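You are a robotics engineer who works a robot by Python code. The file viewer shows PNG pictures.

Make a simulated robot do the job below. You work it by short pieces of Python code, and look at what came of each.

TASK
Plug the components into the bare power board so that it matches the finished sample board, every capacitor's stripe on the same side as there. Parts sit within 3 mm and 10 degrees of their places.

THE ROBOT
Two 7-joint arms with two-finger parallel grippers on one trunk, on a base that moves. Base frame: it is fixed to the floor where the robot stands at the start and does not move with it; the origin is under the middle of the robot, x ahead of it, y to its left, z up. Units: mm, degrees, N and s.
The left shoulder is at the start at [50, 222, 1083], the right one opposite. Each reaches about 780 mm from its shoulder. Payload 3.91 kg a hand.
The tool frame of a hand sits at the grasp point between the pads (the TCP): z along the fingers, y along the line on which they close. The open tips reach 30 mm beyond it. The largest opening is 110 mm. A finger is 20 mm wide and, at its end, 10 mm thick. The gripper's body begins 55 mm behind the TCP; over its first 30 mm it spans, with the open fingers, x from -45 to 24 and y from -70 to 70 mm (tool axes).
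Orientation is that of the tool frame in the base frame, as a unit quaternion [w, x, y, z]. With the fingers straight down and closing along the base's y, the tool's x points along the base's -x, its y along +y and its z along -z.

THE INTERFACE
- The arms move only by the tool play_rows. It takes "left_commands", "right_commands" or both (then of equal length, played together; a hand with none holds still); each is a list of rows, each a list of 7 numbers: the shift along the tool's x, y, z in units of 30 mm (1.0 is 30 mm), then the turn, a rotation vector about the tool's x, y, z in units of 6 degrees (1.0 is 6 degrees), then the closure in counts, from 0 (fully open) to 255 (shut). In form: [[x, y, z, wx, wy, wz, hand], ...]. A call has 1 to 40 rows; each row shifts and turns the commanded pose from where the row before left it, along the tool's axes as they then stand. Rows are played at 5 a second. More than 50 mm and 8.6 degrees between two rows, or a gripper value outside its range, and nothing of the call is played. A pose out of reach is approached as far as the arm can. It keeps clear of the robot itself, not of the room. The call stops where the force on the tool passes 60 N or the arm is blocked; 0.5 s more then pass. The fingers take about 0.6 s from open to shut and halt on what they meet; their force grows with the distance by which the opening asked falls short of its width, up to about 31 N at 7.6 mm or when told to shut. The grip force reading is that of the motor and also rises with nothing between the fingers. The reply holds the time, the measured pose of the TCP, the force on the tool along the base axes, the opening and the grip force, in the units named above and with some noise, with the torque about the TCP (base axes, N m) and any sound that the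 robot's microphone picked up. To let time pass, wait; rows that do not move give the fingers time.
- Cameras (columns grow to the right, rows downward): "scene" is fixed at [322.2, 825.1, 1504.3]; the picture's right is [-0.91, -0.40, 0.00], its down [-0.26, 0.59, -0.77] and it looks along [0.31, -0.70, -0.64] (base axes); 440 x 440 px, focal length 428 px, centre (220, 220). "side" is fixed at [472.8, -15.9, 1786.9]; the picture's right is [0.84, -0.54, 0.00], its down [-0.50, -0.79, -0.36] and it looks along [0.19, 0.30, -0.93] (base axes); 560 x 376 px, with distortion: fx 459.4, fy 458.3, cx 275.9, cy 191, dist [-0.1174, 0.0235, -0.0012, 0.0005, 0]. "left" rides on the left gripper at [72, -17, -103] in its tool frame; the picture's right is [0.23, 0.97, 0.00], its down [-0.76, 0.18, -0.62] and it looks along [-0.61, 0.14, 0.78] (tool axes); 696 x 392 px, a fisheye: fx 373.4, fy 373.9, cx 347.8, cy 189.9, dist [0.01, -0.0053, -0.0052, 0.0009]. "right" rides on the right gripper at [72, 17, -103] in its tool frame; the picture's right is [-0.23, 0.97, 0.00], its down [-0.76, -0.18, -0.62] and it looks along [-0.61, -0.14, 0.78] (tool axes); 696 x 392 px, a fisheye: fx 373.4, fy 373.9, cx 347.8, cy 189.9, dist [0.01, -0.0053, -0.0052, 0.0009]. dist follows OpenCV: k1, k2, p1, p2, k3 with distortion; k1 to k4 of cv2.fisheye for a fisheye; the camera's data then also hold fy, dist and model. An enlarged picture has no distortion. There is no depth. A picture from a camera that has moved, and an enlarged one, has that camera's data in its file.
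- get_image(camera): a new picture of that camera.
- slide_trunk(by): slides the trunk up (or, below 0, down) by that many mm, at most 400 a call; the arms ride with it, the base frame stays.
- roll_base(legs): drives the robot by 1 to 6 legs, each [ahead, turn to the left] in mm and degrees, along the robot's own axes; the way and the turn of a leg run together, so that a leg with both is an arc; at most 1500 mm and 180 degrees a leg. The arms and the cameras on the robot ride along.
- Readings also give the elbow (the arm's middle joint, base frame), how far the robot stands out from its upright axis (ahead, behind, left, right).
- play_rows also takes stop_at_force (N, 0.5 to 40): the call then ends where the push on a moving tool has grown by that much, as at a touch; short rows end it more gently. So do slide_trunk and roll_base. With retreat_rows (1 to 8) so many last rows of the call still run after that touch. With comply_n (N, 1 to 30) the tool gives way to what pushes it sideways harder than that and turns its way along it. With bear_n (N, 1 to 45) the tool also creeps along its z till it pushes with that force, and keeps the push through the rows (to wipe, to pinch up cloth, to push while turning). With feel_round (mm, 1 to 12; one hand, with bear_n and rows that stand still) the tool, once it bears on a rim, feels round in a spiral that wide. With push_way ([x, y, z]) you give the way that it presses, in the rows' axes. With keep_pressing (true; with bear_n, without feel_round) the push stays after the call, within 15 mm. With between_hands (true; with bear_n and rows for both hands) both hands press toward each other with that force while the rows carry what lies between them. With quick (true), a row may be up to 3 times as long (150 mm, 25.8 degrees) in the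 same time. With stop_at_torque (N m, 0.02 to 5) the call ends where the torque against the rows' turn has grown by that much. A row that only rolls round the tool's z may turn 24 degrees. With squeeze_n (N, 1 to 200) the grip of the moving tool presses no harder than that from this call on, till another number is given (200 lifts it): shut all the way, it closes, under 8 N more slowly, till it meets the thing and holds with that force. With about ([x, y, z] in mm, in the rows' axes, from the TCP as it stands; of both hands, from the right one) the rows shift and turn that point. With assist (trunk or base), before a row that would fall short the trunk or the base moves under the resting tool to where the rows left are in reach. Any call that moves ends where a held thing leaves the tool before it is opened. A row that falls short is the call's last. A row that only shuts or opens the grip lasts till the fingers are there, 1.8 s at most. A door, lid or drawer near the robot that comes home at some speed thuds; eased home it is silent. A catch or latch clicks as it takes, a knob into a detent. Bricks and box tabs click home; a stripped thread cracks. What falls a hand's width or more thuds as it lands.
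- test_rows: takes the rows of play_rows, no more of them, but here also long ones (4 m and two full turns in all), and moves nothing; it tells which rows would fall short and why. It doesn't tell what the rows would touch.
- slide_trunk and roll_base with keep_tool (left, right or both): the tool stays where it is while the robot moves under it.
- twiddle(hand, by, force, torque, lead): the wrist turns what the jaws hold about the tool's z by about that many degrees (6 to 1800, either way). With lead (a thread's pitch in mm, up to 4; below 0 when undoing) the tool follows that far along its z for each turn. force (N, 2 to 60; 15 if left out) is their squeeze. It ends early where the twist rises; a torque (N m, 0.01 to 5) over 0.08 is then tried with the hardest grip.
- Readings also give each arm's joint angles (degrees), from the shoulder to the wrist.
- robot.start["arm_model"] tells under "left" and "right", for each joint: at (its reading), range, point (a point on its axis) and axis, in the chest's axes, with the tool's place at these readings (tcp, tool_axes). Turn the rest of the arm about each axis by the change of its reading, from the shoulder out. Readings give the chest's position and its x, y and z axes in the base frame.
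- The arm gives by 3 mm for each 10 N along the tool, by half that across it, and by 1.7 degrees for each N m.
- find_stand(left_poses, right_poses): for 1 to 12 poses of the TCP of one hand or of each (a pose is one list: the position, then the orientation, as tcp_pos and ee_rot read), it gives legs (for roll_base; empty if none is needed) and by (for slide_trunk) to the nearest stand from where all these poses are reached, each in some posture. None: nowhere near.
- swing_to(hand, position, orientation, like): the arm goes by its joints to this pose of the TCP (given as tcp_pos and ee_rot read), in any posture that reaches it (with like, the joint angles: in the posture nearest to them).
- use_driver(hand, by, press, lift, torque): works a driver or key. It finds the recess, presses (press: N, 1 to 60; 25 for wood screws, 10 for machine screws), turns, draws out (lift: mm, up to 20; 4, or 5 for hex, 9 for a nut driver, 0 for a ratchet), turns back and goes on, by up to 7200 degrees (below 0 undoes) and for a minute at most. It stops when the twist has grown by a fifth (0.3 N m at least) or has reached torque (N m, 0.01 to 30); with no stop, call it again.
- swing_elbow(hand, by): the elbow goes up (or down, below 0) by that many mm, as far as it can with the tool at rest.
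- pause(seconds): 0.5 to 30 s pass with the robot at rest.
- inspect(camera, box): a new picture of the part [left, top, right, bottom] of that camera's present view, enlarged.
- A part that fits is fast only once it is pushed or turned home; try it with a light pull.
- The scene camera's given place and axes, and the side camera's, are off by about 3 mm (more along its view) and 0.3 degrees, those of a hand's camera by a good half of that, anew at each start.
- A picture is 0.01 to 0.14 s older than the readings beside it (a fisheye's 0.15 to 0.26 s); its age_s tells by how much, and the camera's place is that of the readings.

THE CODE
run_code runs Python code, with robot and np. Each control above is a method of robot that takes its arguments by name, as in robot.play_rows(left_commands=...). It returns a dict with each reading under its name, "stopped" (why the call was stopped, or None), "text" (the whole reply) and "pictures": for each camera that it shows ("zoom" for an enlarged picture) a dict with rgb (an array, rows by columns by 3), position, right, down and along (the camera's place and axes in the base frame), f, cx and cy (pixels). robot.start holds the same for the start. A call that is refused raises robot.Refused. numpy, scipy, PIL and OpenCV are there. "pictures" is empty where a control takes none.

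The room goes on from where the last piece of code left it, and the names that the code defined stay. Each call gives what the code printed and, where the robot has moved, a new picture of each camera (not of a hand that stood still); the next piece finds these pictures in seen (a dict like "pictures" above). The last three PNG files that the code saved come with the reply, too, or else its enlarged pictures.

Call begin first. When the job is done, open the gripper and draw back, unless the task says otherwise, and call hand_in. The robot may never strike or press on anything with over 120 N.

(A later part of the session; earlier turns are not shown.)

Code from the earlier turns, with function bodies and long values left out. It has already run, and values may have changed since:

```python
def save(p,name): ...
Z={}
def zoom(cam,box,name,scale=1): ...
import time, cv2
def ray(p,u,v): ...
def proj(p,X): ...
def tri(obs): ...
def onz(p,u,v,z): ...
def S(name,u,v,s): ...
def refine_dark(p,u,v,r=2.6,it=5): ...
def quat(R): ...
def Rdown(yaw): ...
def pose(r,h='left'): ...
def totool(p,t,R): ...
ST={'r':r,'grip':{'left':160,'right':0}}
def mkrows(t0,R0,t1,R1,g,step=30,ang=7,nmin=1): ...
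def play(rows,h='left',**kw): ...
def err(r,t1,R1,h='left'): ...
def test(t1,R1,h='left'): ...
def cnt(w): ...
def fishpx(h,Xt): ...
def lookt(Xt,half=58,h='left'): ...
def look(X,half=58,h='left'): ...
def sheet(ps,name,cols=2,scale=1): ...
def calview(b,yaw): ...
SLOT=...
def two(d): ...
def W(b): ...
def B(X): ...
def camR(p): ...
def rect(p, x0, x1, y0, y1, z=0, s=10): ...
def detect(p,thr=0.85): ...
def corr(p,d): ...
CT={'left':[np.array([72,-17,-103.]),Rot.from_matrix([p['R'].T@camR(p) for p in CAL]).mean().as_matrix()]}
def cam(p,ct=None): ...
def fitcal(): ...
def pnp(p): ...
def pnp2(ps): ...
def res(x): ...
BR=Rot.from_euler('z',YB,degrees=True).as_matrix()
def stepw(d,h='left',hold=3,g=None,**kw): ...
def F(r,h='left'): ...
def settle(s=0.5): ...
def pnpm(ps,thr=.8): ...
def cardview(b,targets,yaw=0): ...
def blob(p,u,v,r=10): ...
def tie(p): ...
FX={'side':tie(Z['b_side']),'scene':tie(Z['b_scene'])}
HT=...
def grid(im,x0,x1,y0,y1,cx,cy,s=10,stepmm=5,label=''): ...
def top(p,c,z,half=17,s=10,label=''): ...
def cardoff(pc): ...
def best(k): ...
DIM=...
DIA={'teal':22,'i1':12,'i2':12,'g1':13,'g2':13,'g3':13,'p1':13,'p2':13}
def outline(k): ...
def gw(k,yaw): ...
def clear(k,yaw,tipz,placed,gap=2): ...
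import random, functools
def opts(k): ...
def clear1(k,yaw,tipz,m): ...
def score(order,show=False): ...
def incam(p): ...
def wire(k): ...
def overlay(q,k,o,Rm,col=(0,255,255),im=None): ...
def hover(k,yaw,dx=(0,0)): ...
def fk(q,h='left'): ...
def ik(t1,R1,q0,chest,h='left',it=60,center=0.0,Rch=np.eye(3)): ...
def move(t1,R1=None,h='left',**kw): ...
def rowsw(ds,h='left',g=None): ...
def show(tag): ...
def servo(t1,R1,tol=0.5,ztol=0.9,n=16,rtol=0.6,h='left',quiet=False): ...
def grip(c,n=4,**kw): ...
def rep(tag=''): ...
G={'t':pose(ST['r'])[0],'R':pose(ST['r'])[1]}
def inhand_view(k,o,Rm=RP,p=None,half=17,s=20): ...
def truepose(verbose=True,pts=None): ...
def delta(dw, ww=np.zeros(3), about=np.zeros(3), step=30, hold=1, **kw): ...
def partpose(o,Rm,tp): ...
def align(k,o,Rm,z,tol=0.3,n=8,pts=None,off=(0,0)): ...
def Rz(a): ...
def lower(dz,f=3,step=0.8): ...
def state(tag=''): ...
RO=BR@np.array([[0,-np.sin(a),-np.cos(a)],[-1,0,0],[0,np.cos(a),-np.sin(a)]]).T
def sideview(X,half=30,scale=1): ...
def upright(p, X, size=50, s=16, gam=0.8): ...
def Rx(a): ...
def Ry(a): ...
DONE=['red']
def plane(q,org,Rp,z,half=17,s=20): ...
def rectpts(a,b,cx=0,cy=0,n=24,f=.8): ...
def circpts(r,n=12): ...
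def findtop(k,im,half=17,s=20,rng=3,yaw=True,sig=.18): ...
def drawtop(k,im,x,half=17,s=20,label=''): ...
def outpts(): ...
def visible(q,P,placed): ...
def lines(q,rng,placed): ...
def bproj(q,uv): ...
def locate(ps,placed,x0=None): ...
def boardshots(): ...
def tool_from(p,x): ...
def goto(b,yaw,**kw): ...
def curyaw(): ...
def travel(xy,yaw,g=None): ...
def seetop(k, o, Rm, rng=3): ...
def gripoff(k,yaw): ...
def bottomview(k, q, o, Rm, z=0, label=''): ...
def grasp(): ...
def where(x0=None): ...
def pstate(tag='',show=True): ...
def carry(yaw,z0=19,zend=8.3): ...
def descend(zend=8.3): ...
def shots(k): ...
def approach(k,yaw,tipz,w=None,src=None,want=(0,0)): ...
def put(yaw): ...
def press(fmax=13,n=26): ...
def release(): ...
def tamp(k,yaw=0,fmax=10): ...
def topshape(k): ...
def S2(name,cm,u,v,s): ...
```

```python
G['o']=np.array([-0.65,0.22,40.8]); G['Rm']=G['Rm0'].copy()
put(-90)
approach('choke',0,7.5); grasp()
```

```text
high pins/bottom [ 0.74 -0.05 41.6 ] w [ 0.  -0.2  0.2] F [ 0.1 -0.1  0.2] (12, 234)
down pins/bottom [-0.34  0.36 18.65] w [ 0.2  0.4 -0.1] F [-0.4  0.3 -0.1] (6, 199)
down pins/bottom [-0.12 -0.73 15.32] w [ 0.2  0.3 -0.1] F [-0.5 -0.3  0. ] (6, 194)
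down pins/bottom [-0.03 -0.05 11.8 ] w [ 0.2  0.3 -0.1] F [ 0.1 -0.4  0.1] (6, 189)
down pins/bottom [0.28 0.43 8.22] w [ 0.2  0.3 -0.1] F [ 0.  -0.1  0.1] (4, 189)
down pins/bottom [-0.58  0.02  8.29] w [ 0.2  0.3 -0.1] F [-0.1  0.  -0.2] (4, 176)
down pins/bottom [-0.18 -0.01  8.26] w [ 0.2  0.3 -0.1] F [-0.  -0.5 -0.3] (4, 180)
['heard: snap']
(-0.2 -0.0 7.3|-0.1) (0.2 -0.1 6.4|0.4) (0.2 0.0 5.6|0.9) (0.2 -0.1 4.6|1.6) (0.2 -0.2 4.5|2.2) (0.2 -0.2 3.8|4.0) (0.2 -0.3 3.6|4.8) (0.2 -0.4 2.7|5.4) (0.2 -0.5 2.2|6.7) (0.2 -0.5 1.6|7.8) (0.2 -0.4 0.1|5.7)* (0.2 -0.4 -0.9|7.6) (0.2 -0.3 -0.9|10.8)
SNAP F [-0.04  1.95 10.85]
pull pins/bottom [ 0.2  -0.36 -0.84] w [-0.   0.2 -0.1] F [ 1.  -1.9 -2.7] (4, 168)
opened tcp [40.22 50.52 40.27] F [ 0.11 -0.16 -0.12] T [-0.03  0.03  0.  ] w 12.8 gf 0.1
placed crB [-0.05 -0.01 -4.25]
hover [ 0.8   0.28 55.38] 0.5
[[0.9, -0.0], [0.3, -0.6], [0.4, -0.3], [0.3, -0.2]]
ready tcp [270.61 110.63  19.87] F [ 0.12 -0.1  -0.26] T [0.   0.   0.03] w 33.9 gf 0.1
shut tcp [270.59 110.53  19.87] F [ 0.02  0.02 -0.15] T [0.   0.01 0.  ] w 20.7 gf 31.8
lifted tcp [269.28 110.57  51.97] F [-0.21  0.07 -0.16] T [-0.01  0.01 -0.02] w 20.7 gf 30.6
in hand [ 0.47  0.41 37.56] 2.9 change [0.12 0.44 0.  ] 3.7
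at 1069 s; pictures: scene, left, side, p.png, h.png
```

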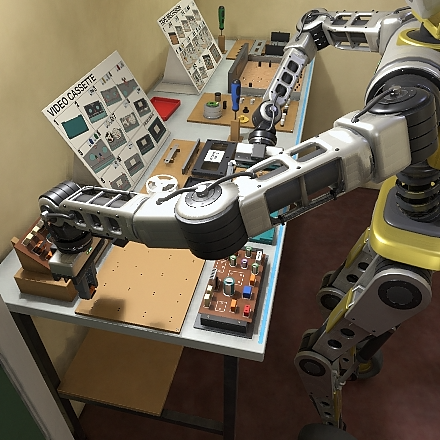

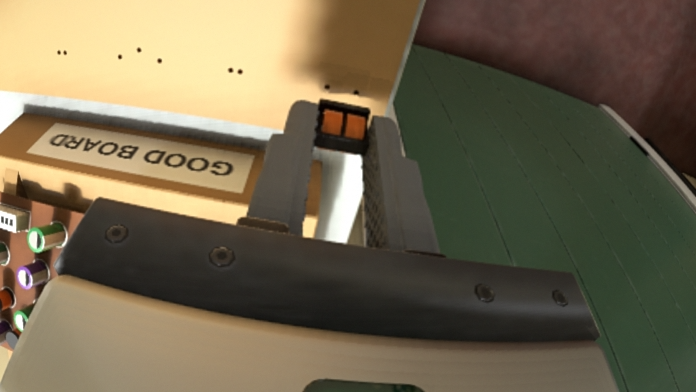

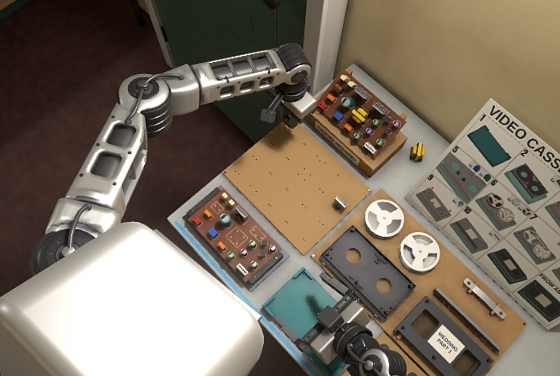

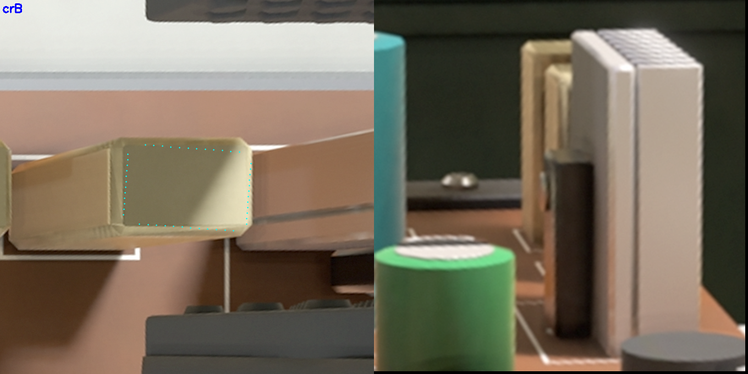

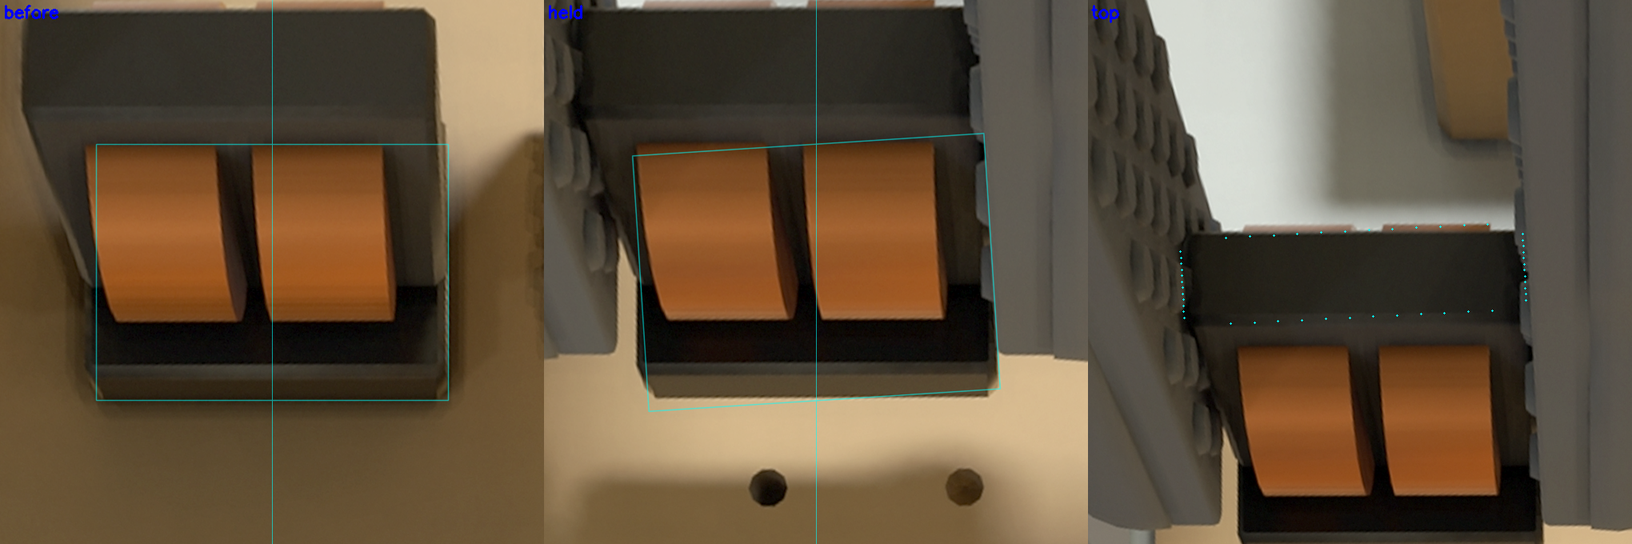

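```python
G['o']=np.array([0.35,0.1,37.56]); G['Rm']=G['Rm0'].copy()
put(0)
approach('hsB',0,20,want=(3,0)); grasp()
sheet([bottomview('hsB',G['qA'],G['o0'],G['Rm0'],0,'before'),bottomview('hsB',G['qB'],G['o0'],G['Rm0'],0,'held'),drawtop('hsB',plane(G['qA'],G['o0'],G['Rm0'],32),np.zeros(3),label='top before')],'h',3,.8); print(G['o0'])
```

```text
high pins/bottom [ 0.64  0.61 40.75] w [ 0.2 -0.1 -0.1] F [0.1 0.1 0. ] (9, 253)
down pins/bottom [-0.19 -0.46 18.96] w [-0.2  0.2  0.2] F [ 0.1  0.  -0.5] (7, 234)
down pins/bottom [-0.22  0.74 15.27] w [-0.2  0.2  0.2] F [-0.2  0.4 -0.3] (7, 237)
down pins/bottom [-0.02 -0.22 11.9 ] w [-0.2  0.2  0.2] F [ 0.1 -0.2 -0.1] (7, 236)
down pins/bottom [-0.11 -0.03  8.1 ] w [-0.2  0.3  0.2] F [-0.   0.2 -0.3] (7, 235)
['heard: snap']
(0.4 -0.0 7.1|-0.0) (0.4 -0.0 6.3|0.7) (0.4 -0.2 5.8|1.4) (0.4 -0.3 5.2|1.5) (0.4 -0.3 4.6|4.1) (0.4 -0.3 4.3|5.3) (0.4 -0.2 3.3|5.5) (0.4 -0.2 2.7|7.1) (0.4 -0.2 2.5|7.4) (0.4 -0.2 0.9|6.1)* (0.4 -0.2 0.1|5.8) (0.4 -0.2 -0.3|6.9) (0.4 -0.2 -0.3|9.9) (0.4 -0.2 -0.3|12.5)
SNAP F [ 0.28  1.34 12.51]
pull pins/bottom [ 0.35 -0.24 -0.25] w [-0.1  0.   0.1] F [ 2.1 -0.  -3.4] (7, 230)
opened tcp [12.15 69.98 38.97] F [ 0.04 -0.11  0.03] T [0.01 0.02 0.02] w 26.0 gf 0.0
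placed choke [ 0.21 -0.05  0.28]
hover [ 3.1   0.02 65.88] 0.3
[[1.2, -0.8], [-0.9, 0.9], [0.2, 0.4], [-0.2, -0.3], [0.4, -0.4], [0.0, 0.0]]
ready tcp [ 217.51 -109.74   32.57] F [ 0.12 -0.1   0.28] T [-0.03 -0.05  0.01] w 41.8 gf 0.0
shut tcp [ 217.51 -109.74   32.67] F [ 0.26  0.1  -0.29] T [0.   0.01 0.02] w 29.2 gf 31.0
lifted tcp [ 217.23 -109.08   63.97] F [ 0.19  0.16 -0.09] T [-0.   -0.01  0.01] w 29.2 gf 31.2
in hand [ 3.    0.16 50.12] 0.4 change [-0.01 -0.01  0.  ] 0.1
[ 3.01  0.17 50.12]
at 1127 s; pictures: scene, left, side, p.png, h.png
```

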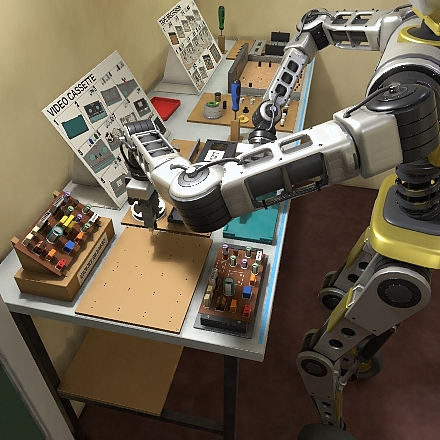

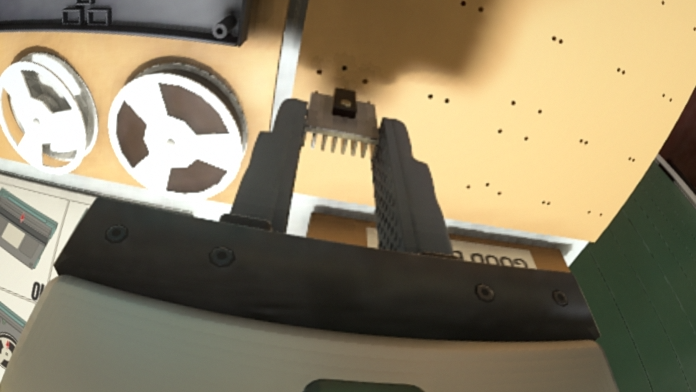

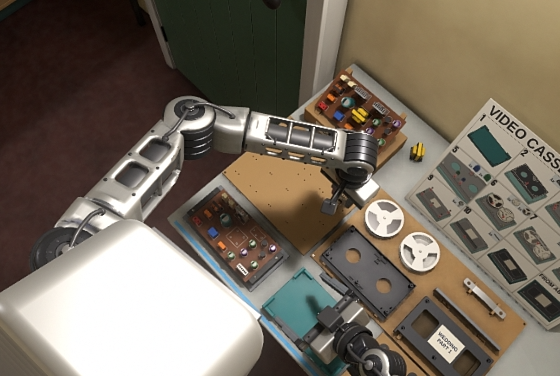

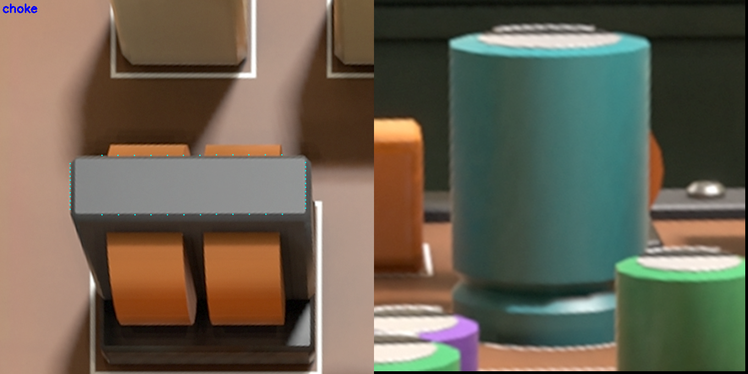

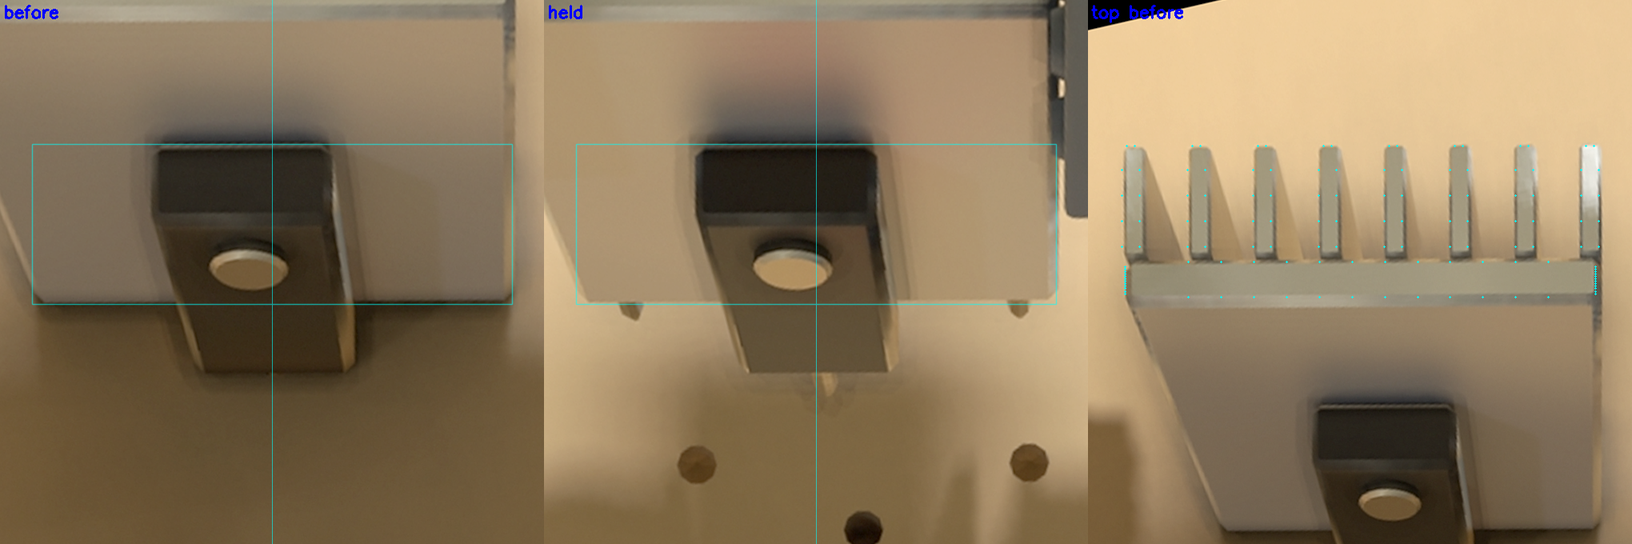

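```python
G['o']=np.array([3.0,0.16,49.9]); G['Rm']=G['Rm0'].copy()
put(0)
print(DONE,len(DONE))
travel((200,-150),0,g=0); goto((290,-170,150),0); settle(); print(ST['r']['left_joint angles'])
TW=np.array([1005,200,820.]); print(B(TW))
pT1=look(TW,50); pT1['fix']=cam(pT1)
zoom('side',[392,128,442,178],'T_side',1)
sheet([pT1,Z['T_side']],'h',2)
```

```text
high pins/bottom [ 0.64  1.19 42.91] w [-0.1 -0.3 -0.3] F [-0.  -0.2 -0.1] (8, 288)
down pins/bottom [-0.03  0.41 18.35] w [ 0.4 -0.1  0.2] F [ 0.1 -0.2 -0.4] (9, 288)
down pins/bottom [ 0.23  0.58 15.07] w [ 0.4 -0.1  0.2] F [-0.1 -0.2  0.2] (9, 291)
down pins/bottom [ 0.59 -0.33 11.16] w [ 0.4 -0.1  0.2] F [ 0.3 -0.1 -0.6] (7, 289)
down pins/bottom [ 0.62 -0.38  8.5 ] w [ 0.4 -0.1  0.2] F [0.4 0.  0.1] (6, 291)
down pins/bottom [-0.19  0.44  7.98] w [ 0.4 -0.1  0.2] F [ 0.2  0.2 -0.1] (6, 293)
down pins/bottom [ 0.07 -0.41  8.85] w [ 0.4 -0.1  0.2] F [ 0.1 -0.1 -0.1] (7, 293)
['heard: snap']
(-0.2 0.2 7.8|0.2) (-0.1 0.2 7.6|2.4) (-0.1 0.3 6.7|2.6) (-0.1 0.3 5.8|4.1) (-0.1 0.2 5.6|5.0) (-0.1 0.2 4.7|5.4) (-0.1 0.2 3.9|6.5) (-0.1 0.2 3.4|7.1) (-0.1 0.3 1.6|6.0)* (-0.1 0.3 0.7|6.1) (-0.1 0.3 0.7|8.4) (-0.1 0.2 0.6|11.0)
SNAP F [-1.09  1.81 11.  ]
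pull pins/bottom [-0.08  0.25  0.64] w [ 0.3 -0.1 -0. ] F [ 0.3 -0.1 -3. ] (5, 288)
opened tcp [ 39.06 -36.79  52.97] F [-0.04 -0.14 -0.7 ] T [-0.02 -0.02  0.03] w 33.0 gf 0.0
placed hsB [ 0.15 -0.05 -0.01]
['red', 'white', 'i1', 'blue', 'orA', 'g1', 'p2', 'i2', 'orB', 'g2', 'crA', 'g3', 'p1', 'teal', 'hsA', 'crB', 'choke', 'hsB'] 18
[79.8, 15.0, -76.2, 47.0, 75.4, -91.3, 41.0]
[ 445.17 -147.43   -6.33]
T_side 7.35 times; it has an f, cx and cy of its own (375, 560, 3)
at 1169 s; pictures: scene, left, side, p.png, T_side.png, h.png
```

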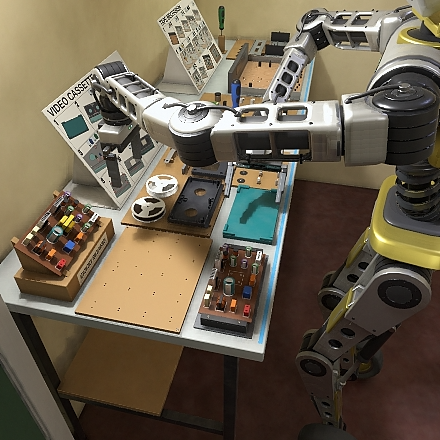

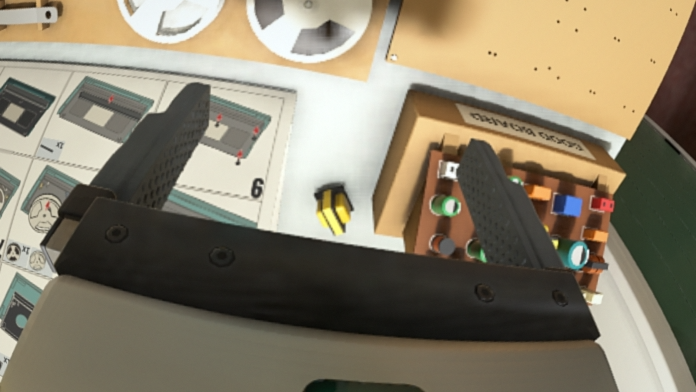

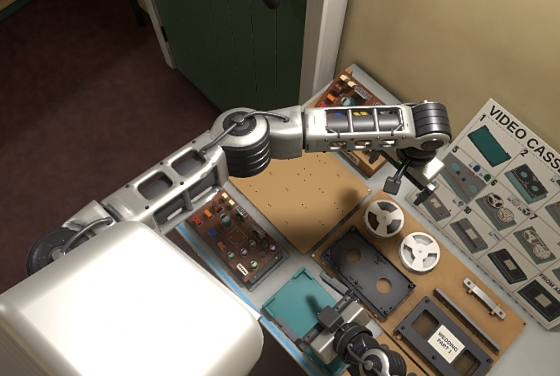

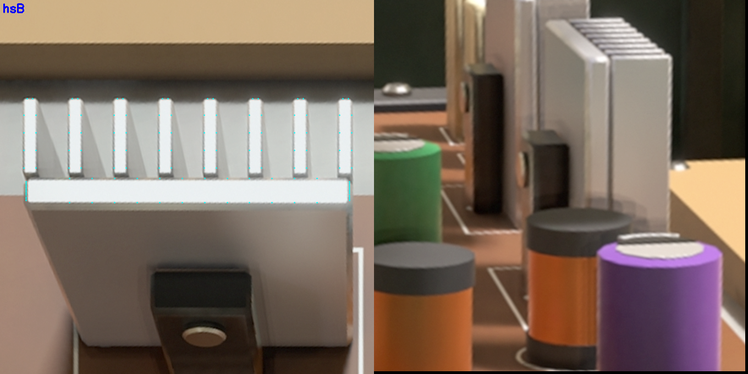

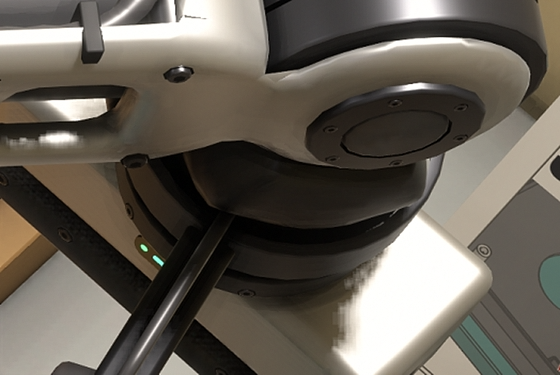

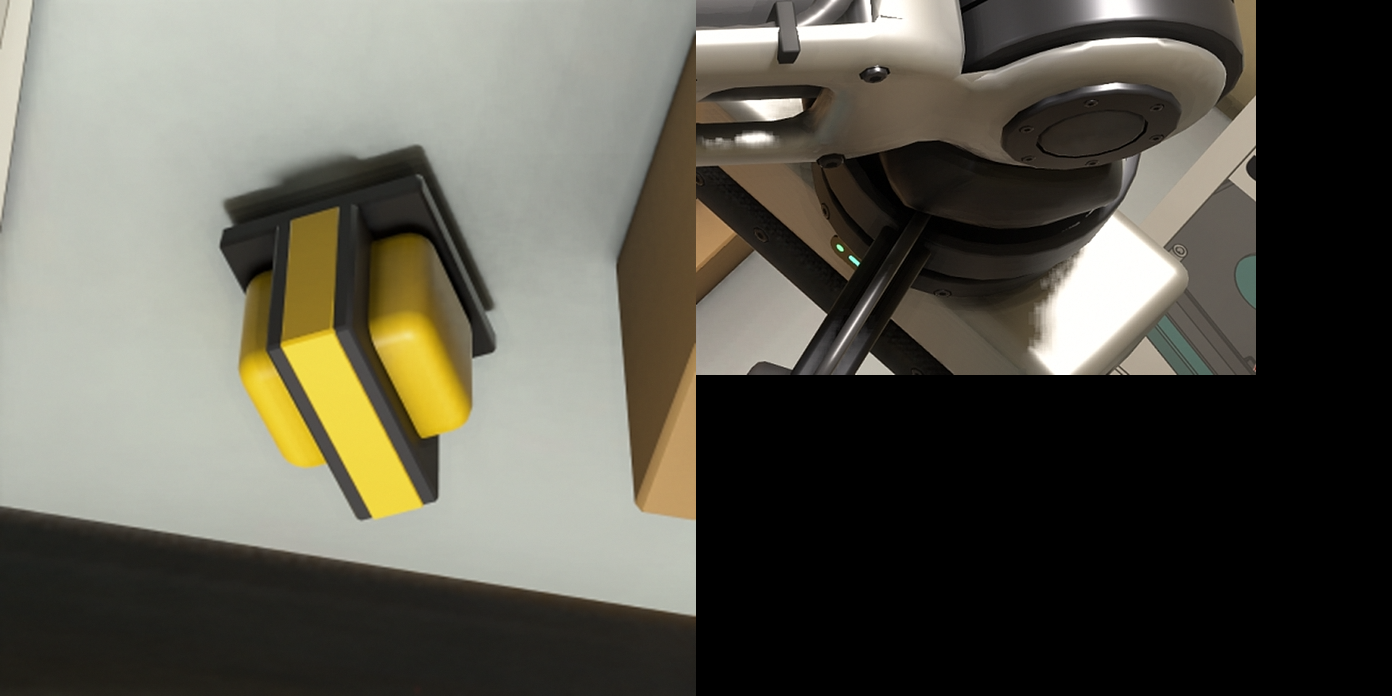

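```python
def onplane(q,u,v,ax,val):
    o,d=ray(q,u,v); return o+d*(val-o[ax])/d[ax]
tS=np.array([416.1,326.3,1087.7]); RS=Rdown(0)
def tl(name,cm,u,v,s):
    p,a,b=S(name,u,v,s); return totool(corr(p,FX[cm]),tS,RS),a,b
for nm,c,u,v,x in [('rail bot -x','g1',258,412,-24),('rail bot +x','g1',500,470,24),('white top -x','g1',283,205,-24),('white top +x','g1',535,265,24),('box top','g1',228,100,-45),('box bot','g1',218,245,-45),('box far top','g1',288,28,-45),('ring','g1',315,40,-42)]:
    print(nm,onplane(*tl(c,'scene',u,v,2),0,x))
for nm,c,u,v,x in [('rail bot -x','g2',724,385,-24),('rail bot +x','g2',500,512,24),('box top','g2',668,66,-45),('box bot','g2',720,143,-45)]:
    print(nm,onplane(*tl(c,'side',u,v,2),0,x))
# transformer and surroundings
qs=corr(Z['c3'],FX['side'])
for nm,a,b in [('core top near A',(467,332),(268,347)),('core top near B',(508,339),(348,328)),('core top far B',(535,203),(437,500)),('core top far A',(483,193),(360,520))]:
    for bb in [b]:
        pass
pairs=[('top near -y',(507,339),(268,348)),('top near +y',(466,333),(348,327)),('top far +y',(482,192),(438,499)),('top far -y',(535,203),(361,520)),('base near -y',(519,396),(221,240)),('base near +y',(383,372),(417,184)),('coil top +y near',(420,300),(425,312)),('coil top +y far',(436,226),(472,415))]
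for nm,a,b in pairs:
    X,e=tri([(qs,(a[0]+.5)/1.6-.5,(a[1]+.5)/1.6-.5),(pT1['fix'],*b)]); print(nm,B(X),e)
pA=cam(look(W((430,-150,20)),150)); sheet([pA],'h',1,1.5)
```

```text
rail bot -x [-24.    48.01 -51.42]
rail bot +x [ 24.    60.97 -62.87]
white top -x [-24.    45.35 -96.38]
white top +x [  24.     60.44 -106.9 ]
box top [-45.    12.72 -93.86]
box bot [-45.    10.82 -59.42]
box far top [-45.   -25.84 -87.97]
ring [-42.   -36.5  -79.96]
rail bot -x [-24.   -73.3  -95.22]
rail bot +x [ 24.   -51.5  -46.64]
box top [ -45.    -68.79 -194.42]
box bot [ -45.    -62.53 -152.82]
top near -y [ 433.66 -159.19   10.53] [0.1, 0.1]
top near +y [ 429.13 -150.88    9.15] [1.33, 1.33]
top far +y [ 458.25 -131.89    7.8 ] [0.61, 0.61]
top far -y [ 464.8  -141.39    7.46] [0.66, 0.66]
base near -y [ 444.5  -166.17  -22.93] [0.34, 0.34]
base near +y [ 422.28 -142.72  -14.31] [0.52, 0.52]
coil top +y near [ 435.58 -138.41   -4.06] [0.29, 0.29]
coil top +y far [ 449.68 -129.15   -0.65] [0.73, 0.73]
at 1169 s; pictures: h.png
```

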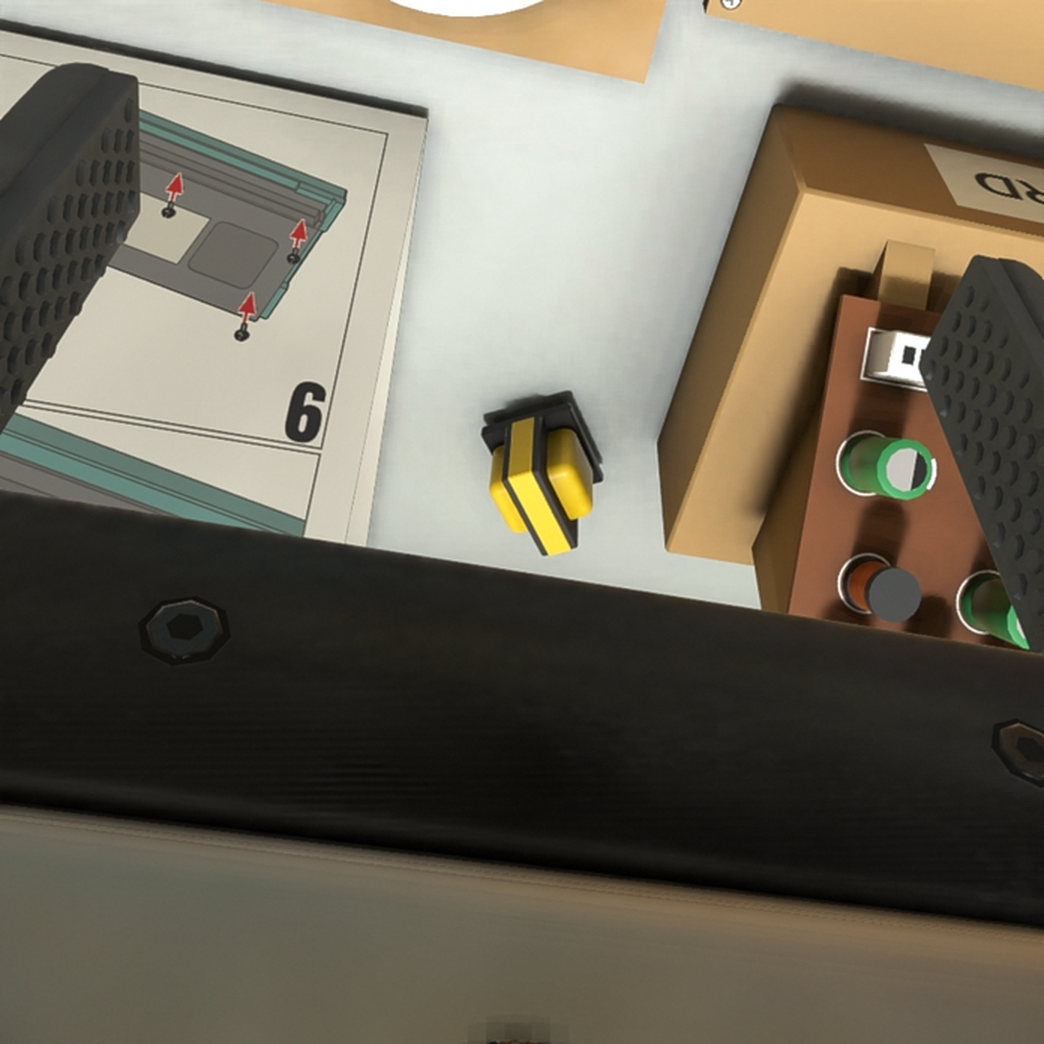

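```python
def wide(X,half=150): return cam(look(W(X),half))
GV=[wide((430,-150,20))]
goto((270,-90,190),0,g=cnt(46)); settle(); GV.append(wide((410,-140,40),170)); 
goto((250,-120,190),-20); ST['yaw']=-20; settle()
travel((0,0),0); goto((0,0,75),0,step=10); settle()
move(W((0,-225,160)),RO,h='right',step=15); settle()
def profile(axis):
    t,R=pose(ST['r']); p=look(t+[0,0,75],150,'right'); q=totool(cam(p),t,R)
    a=np.arange(-90,130,.25); z=np.arange(-190,40,.25); A,Zz=np.meshgrid(a,z)
    P=np.stack([A,0*A,Zz] if axis==0 else [0*A,A,Zz],-1); uv=proj(q,P).astype(np.float32)
    im=cv2.remap(p['rgb'],uv[...,0],uv[...,1],cv2.INTER_CUBIC); im=np.clip((im/255.)**.6*255,0,255).astype(np.uint8).copy(); ov=im.copy()
    for v in range(-80,130,20): cv2.line(ov,((v+90)*4,0),((v+90)*4,920),(255,255,0),1); cv2.putText(im,str(v),((v+90)*4+2,910),0,.5,(255,255,255))
    for v in range(-180,40,20): cv2.line(ov,(0,(v+190)*4),(880,(v+190)*4),(255,255,0),1); cv2.putText(im,str(v),(2,(v+190)*4-2),0,.5,(255,255,255))
    print('cam in tool',q['position']); return cv2.addWeighted(ov,.3,im,.7,0),q
i0,qP0=profile(0)
goto((0,0,75),-90); ST['yaw']=-90; settle(); i1,qP1=profile(1)
sheet([i0,i1],'prof',2); sheet([GV[1]],'h',1,1.5)
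```

```text
cam in tool [  18.63 -351.43  -84.16]
cam in tool [-350.4   -16.76  -83.68]
at 1182 s; pictures: scene, right, left, side, prof.png, h.png
```

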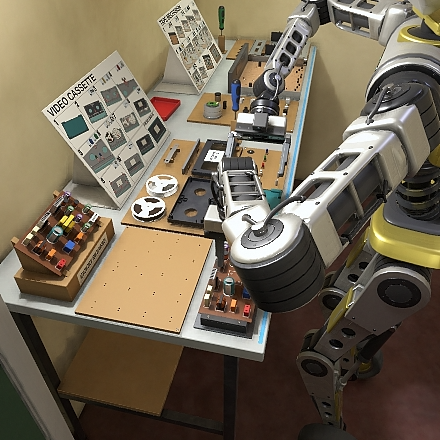

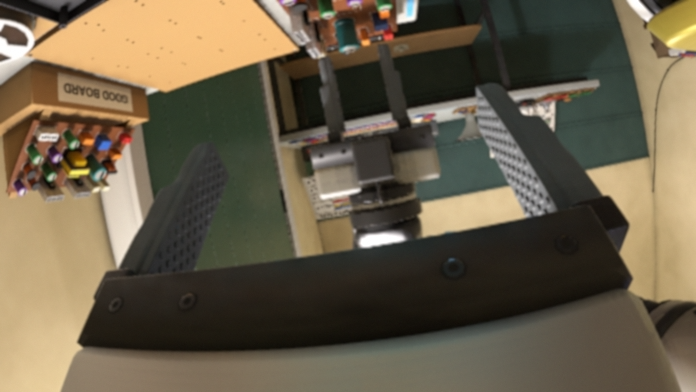

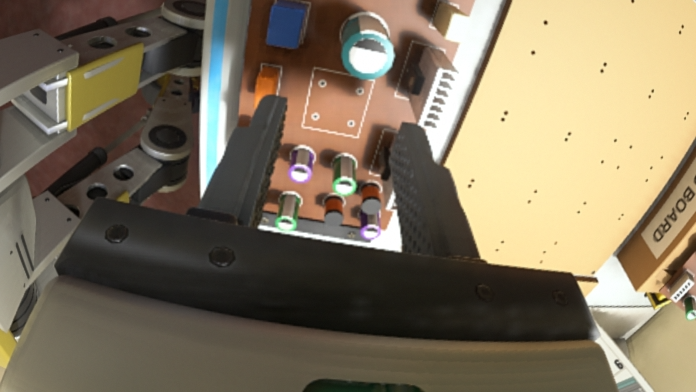

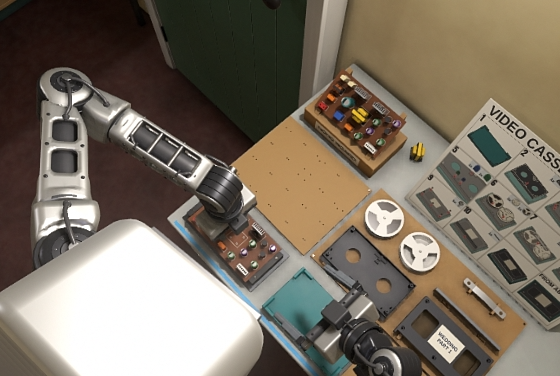

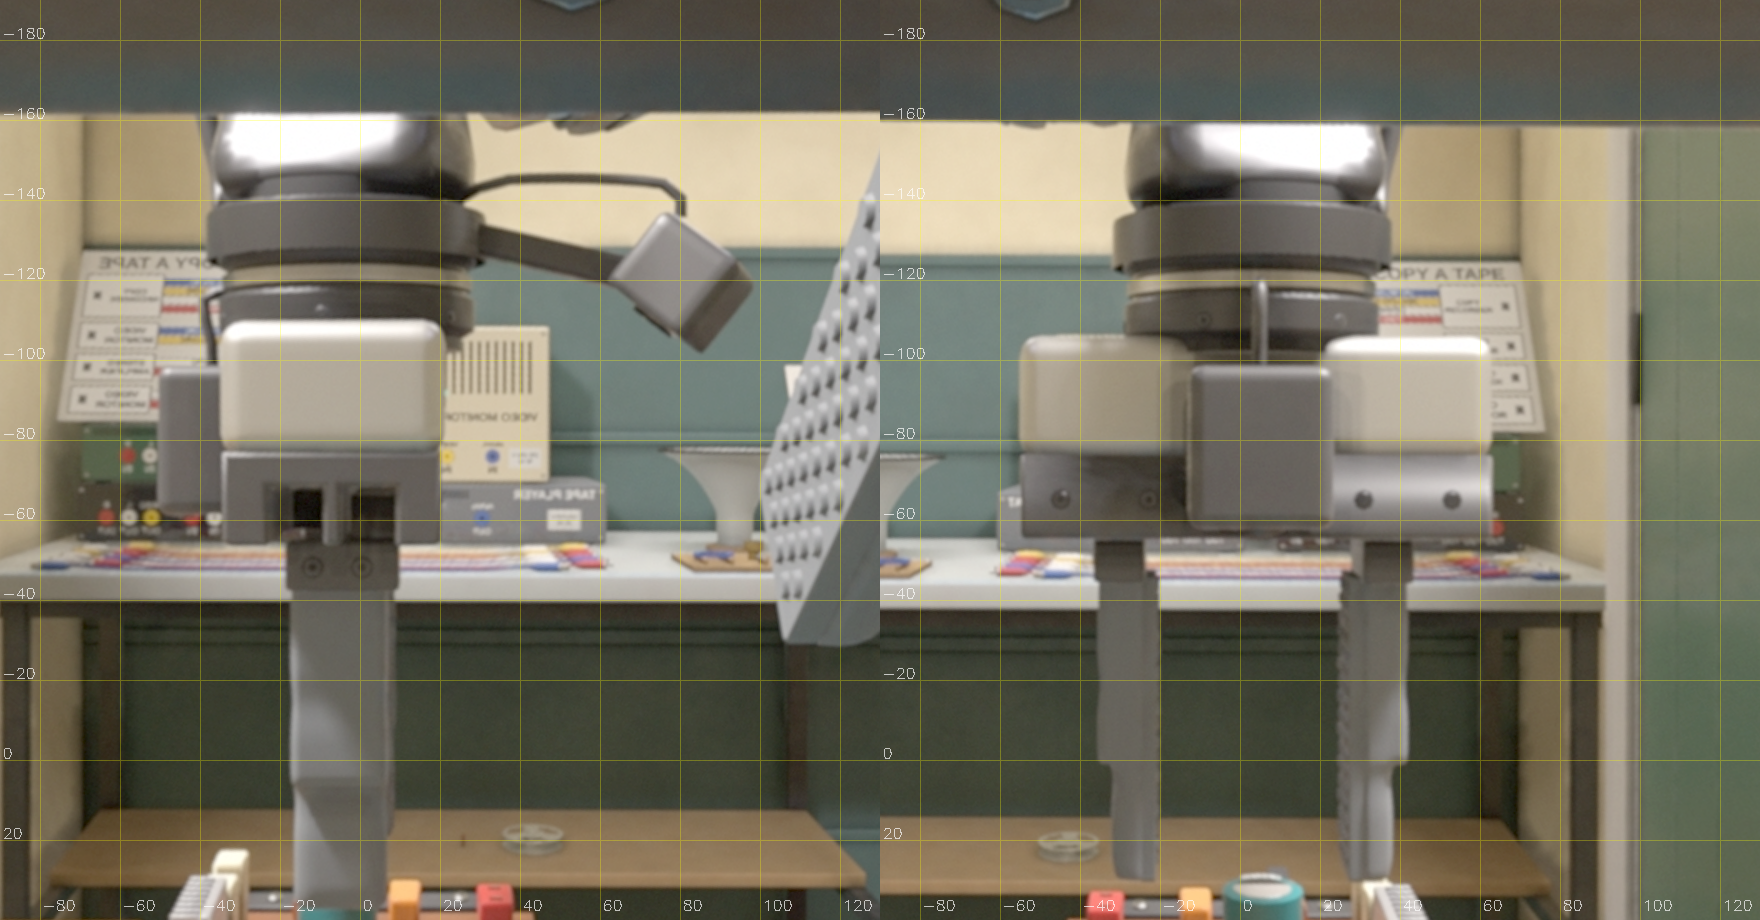

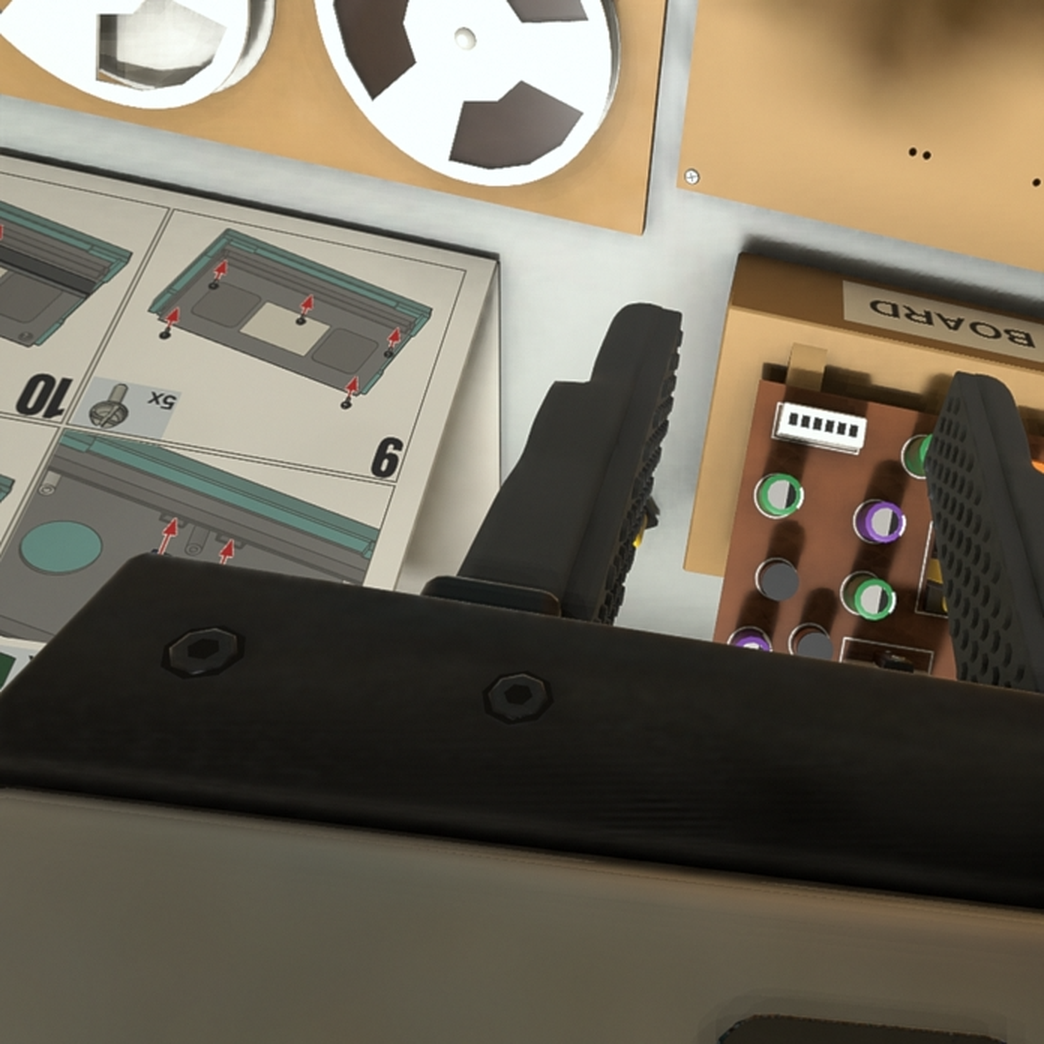

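```python
def Pz(q,u,v,s=1.5): return (q,(u+.5)/s-.5,(v+.5)/s-.5)
for nm,a,b in [('poster bot',(427,116),(497,262)),('stand FR',(803,192),(727,308)),('stand BR',(667,549),(685,570)),('sample low R',(842,295),(759,380)),('g3 top',(898,468),(779,495)),('i2 top',(895,595),(777,579))]:
    X,e=tri([Pz(GV[0],*a),Pz(GV[1],*b)]); print(nm,B(X),e)
for nm,a,b in [('sample top R',(922,452),(460,42)),('sample top L',(402,12),(104,453)),('sample low L',(168,320),(446,667)),('p2 top',(836,467),(499,62)),('i1 top',(768,432),(482,113)),('hsB top',(690,340),(437,114))]:
    X,e=tri([S2('s1','side',*a,2),S2('s2','scene',*b,2)]); print(nm,B(X),e)
for nm,a,b in [('poster top',(966,202),(99,265)),('poster bot',(797,393),(287,500))]:
    X,e=tri([S2('side_full','side',*a,2),S2('scene_full','scene',*b,2.4)]); print(nm,B(X),e)
for u,v in((427,116),(385,330),(347,540)):
    o_,d_=ray(*Pz(GV[0],u,v)); o_=B(o_); d_=d_@BR; n=np.array([261,0,-148.]); s=(np.array([347,0,-21])-o_)@n/(d_@n); print('edge',o_+s*d_)
```

```text
poster bot [ 342.42 -196.86  -19.57] [0.97, 0.97]
stand FR [ 319.64 -110.17   28.13] [0.42, 0.42]
stand BR [ 438.92 -109.01   23.65] [0.66, 0.66]
sample low R [338.27 -95.64  37.12] [0.4, 0.4]
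g3 top [355.5  -83.78  75.28] [0.48, 0.48]
i2 top [375.99 -79.77  91.86] [0.08, 0.08]
sample top R [421.41 -94.97  98.47] [0.52, 0.52]
sample top L [422.56  94.05  97.81] [0.75, 0.75]
sample low L [338.71  93.88  33.73] [0.04, 0.04]
p2 top [400.01 -83.1  102.47] [0.15, 0.15]
i1 top [396.64 -63.27  98.52] [0.44, 0.44]
hsB top [390.35 -35.94 119.42] [0.01, 0.01]
poster top [ 494.76 -199.03  238.97] [0.46, 0.46]
poster bot [ 346.81 -200.59  -21.68] [0.65, 0.65]
edge [ 344.22 -197.2   -25.9 ]
edge [ 375.62 -197.08   29.47]
edge [ 401.73 -196.29   75.51]
at 1182 s; pictures: none, as the robot has not moved
```

```python
def boxpts(x0,x1,y0,y1,z0,z1,d=5):
    g=[np.linspace(a,b,max(2,int((b-a)/d)+1)) for a,b in((x0,x1),(y0,y1),(z0,z1))]
    P=np.stack(np.meshgrid(*g,indexing='ij'),-1); m=np.ones(P.shape[:3],bool); m[1:-1,1:-1,1:-1]=False; return P[m]
def cyl(r,z0,z1): return np.array([[r*np.cos(a),r*np.sin(a),z] for a in np.linspace(0,6.28,36) for z in np.arange(z0,z1,6)])
def gripperpts(w):
    G_={'body':boxpts(-24,24,-56,56,-107,-55),'box':boxpts(-45,-24,-17,17,-99,-58),'ring':cyl(36,-141,-106),'wrist':cyl(52,-245,-141),
     'cam':np.concatenate([boxpts(64,102,-35,1,-140,-101),boxpts(30,70,-25,5,-146,-118)]),
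     'fing':np.concatenate([boxpts(-12,12,*sorted((s*w/2,s*(w/2+10.5))),0,30) for s in(1,-1)]+[boxpts(-13,13,*sorted((s*w/2,s*(w/2+16))),-55,0) for s in(1,-1)])}
    return G_
def sdbox(P,lo,hi):
    d=np.maximum(np.array(lo)-P,P-np.array(hi)); return np.linalg.norm(np.clip(d,0,None),axis=1)+np.minimum(d.max(1),0)
ua=np.array([83.5,0,62.5]); ua/=np.linalg.norm(ua); na=np.array([-ua[2],0,ua[0]]); S0=np.array([380,0,66.9]); SM=np.stack([ua,[0,1,0],na],1)
pu=np.array([150,0,261.]); pu/=np.linalg.norm(pu); pn=np.array([-pu[2],0,pu[0]]); PM=np.stack([pu,[0,1,0],pn],1)
def obst(P):
    out={'poster':sdbox((P-[343,0,-24])@PM,[0,-620,-200],[305,-196,2]),'stand':sdbox(P,[319,-111,-24],[441,111,27]),'wall':545-P[:,0],'table':P[:,2]+24}
    Ls=(P-S0)@SM; d=sdbox(Ls,[-53,-96,-60],[53,96,0])
    for k in SLOT:
        a=np.array([DIA[k]]*2 if k in DIA else DIM[k])/2; c=np.array(SLOT[k]); d=np.minimum(d,sdbox(Ls,[*(c-a),0],[*(c+a),HT[k]]))
    out['sample']=d; return out
TC=np.array([446.5,-145.8]); TA=31.4
def gpose(th,lean,shift,tipz,roll=0):
    R=Rdown(th)@Ry(-lean)@Rx(roll)   # board frame
    p=np.array([*TC,tipz+5])-R@[-shift,0,25]; return p,R
def clearance(p,R,w=46,ups=(0,20,50,90,140),way=None):
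    res={}; GP=gripperpts(w); way=-R[:,2] if way is None else way
    for g,P in GP.items():
        for u in ups:
            for o_,d in obst(p+u*way+P@R.T).items():
                if d.min()<res.get(o_,(99,))[0]: res[o_]=(round(float(d.min()),1),g,u)
    return res
for th in (TA-90,):
    for lean in (0,4,8,12):
        for shift in (0,4):
            p,R=gpose(th,lean,shift,-3); print(th,lean,shift,-R[:,2],clearance(p,R))
```

```text
-58.6 0 0 [-0. -0.  1.] {'poster': (0.2, 'wrist', 0), 'stand': (21.8, 'fing', 0), 'wall': (38.2, 'body', 140), 'sample': (12.0, 'cam', 0), 'table': (21.0, 'fing', 0)}
-58.6 0 4 [-0. -0.  1.] {'poster': (2.9, 'wrist', 0), 'stand': (18.3, 'fing', 0), 'wall': (40.3, 'body', 140), 'sample': (10.8, 'cam', 0), 'table': (21.0, 'fing', 0)}
-58.6 4 0 [-0.04  0.06  1.  ] {'poster': (5.4, 'body', 0), 'stand': (20.3, 'fing', 0), 'wall': (41.1, 'body', 0), 'sample': (5.2, 'cam', 0), 'table': (20.2, 'fing', 0)}
-58.6 4 4 [-0.04  0.06  1.  ] {'poster': (8.8, 'body', 0), 'stand': (16.8, 'fing', 0), 'wall': (43.2, 'body', 0), 'sample': (5.2, 'cam', 0), 'table': (19.9, 'fing', 0)}
-58.6 8 0 [-0.07  0.12  0.99] {'poster': (10.2, 'body', 0), 'stand': (18.5, 'fing', 0), 'wall': (44.1, 'body', 0), 'sample': (0.1, 'cam', 0), 'table': (19.4, 'fing', 0)}
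-58.6 8 4 [-0.07  0.12  0.99] {'poster': (13.6, 'body', 0), 'stand': (15.2, 'fing', 0), 'wall': (46.2, 'body', 0), 'sample': (-0.1, 'cam', 0), 'table': (18.8, 'fing', 0)}
-58.6 12 0 [-0.11  0.18  0.98] {'poster': (15.2, 'body', 0), 'stand': (16.7, 'fing', 0), 'wall': (47.1, 'body', 0), 'sample': (-0.1, 'cam', 0), 'table': (18.6, 'fing', 0)}
-58.6 12 4 [-0.11  0.18  0.98] {'poster': (18.7, 'body', 0), 'stand': (13.6, 'fing', 0), 'wall': (49.2, 'body', 0), 'table': (17.8, 'fing', 0), 'sample': (-0.7, 'cam', 0)}
at 1182 s; pictures: none, as the robot has not moved
```

```python
_gp=gripperpts
cR=CT['left'][1]; camP=boxpts(-17,17,-14,15,-24,1,4)@cR.T+CT['left'][0]
print(camP.min(0),camP.max(0))
@functools.lru_cache(None)
def gripperpts(w):
    G_=_gp(w); G_['cam']=np.concatenate([camP,boxpts(30,70,-25,5,-146,-118)]); G_['wrist']=np.concatenate([cyl(40,-160,-141),cyl(50,-240,-160)]); return G_
def clr(p,R,w=46,ups=(0,25,60,110)):
    P=np.concatenate(list(gripperpts(w).values()))[::2]; Q=np.concatenate([p-u*R[:,2]+P@R.T for u in ups])
    return min(d.min() for d in obst(Q).values())
out=[]
for dth in (0,-8,-16,8):
    for lean in (0,3,6,9):
        for roll in (0,-3,3,-6,6):
            for tz in (-3,1):
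                p,R=gpose(TA-90+dth,lean,4,tz,roll); out.append((round(clr(p,R),1),dth,lean,roll,tz))
out.sort(reverse=True); print(out[:14]); print([o for o in out if o[1]==0 and o[3]==0]); print([o for o in out if o[1]==0][:6])
```

```text
[  58.6   -36.97 -134.21] [103.53   4.77 -96.51]
[(np.float64(12.9), -8, 3, 6, 1), (np.float64(12.8), -16, 3, 6, 1), (np.float64(12.2), -16, 3, 6, -3), (np.float64(11.6), -8, 3, 3, 1), (np.float64(11.6), -16, 3, 3, 1), (np.float64(10.4), -16, 3, 0, 1), (np.float64(10.0), -8, 3, 6, -3), (np.float64(9.9), -8, 3, 0, 1), (np.float64(9.9), -16, 3, 3, -3), (np.float64(9.6), 0, 3, 6, 1), (np.float64(9.4), 0, 3, 3, 1), (np.float64(9.3), -8, 0, 6, 1), (np.float64(9.3), -8, 0, 6, -3), (np.float64(9.2), -16, 3, -3, 1)]
[(np.float64(7.5), 0, 3, 0, 1), (np.float64(7.5), 0, 3, 0, -3), (np.float64(6.8), 0, 6, 0, 1), (np.float64(5.8), 0, 6, 0, -3), (np.float64(4.0), 0, 0, 0, 1), (np.float64(4.0), 0, 0, 0, -3), (np.float64(1.8), 0, 9, 0, 1), (np.float64(1.5), 0, 9, 0, -3)]
[(np.float64(9.6), 0, 3, 6, 1), (np.float64(9.4), 0, 3, 3, 1), (np.float64(9.0), 0, 9, -6, 1), (np.float64(8.9), 0, 6, -3, 1), (np.float64(8.8), 0, 6, -3, -3), (np.float64(8.5), 0, 0, 6, 1)]
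at 1182 s; pictures: none, as the robot has not moved
```

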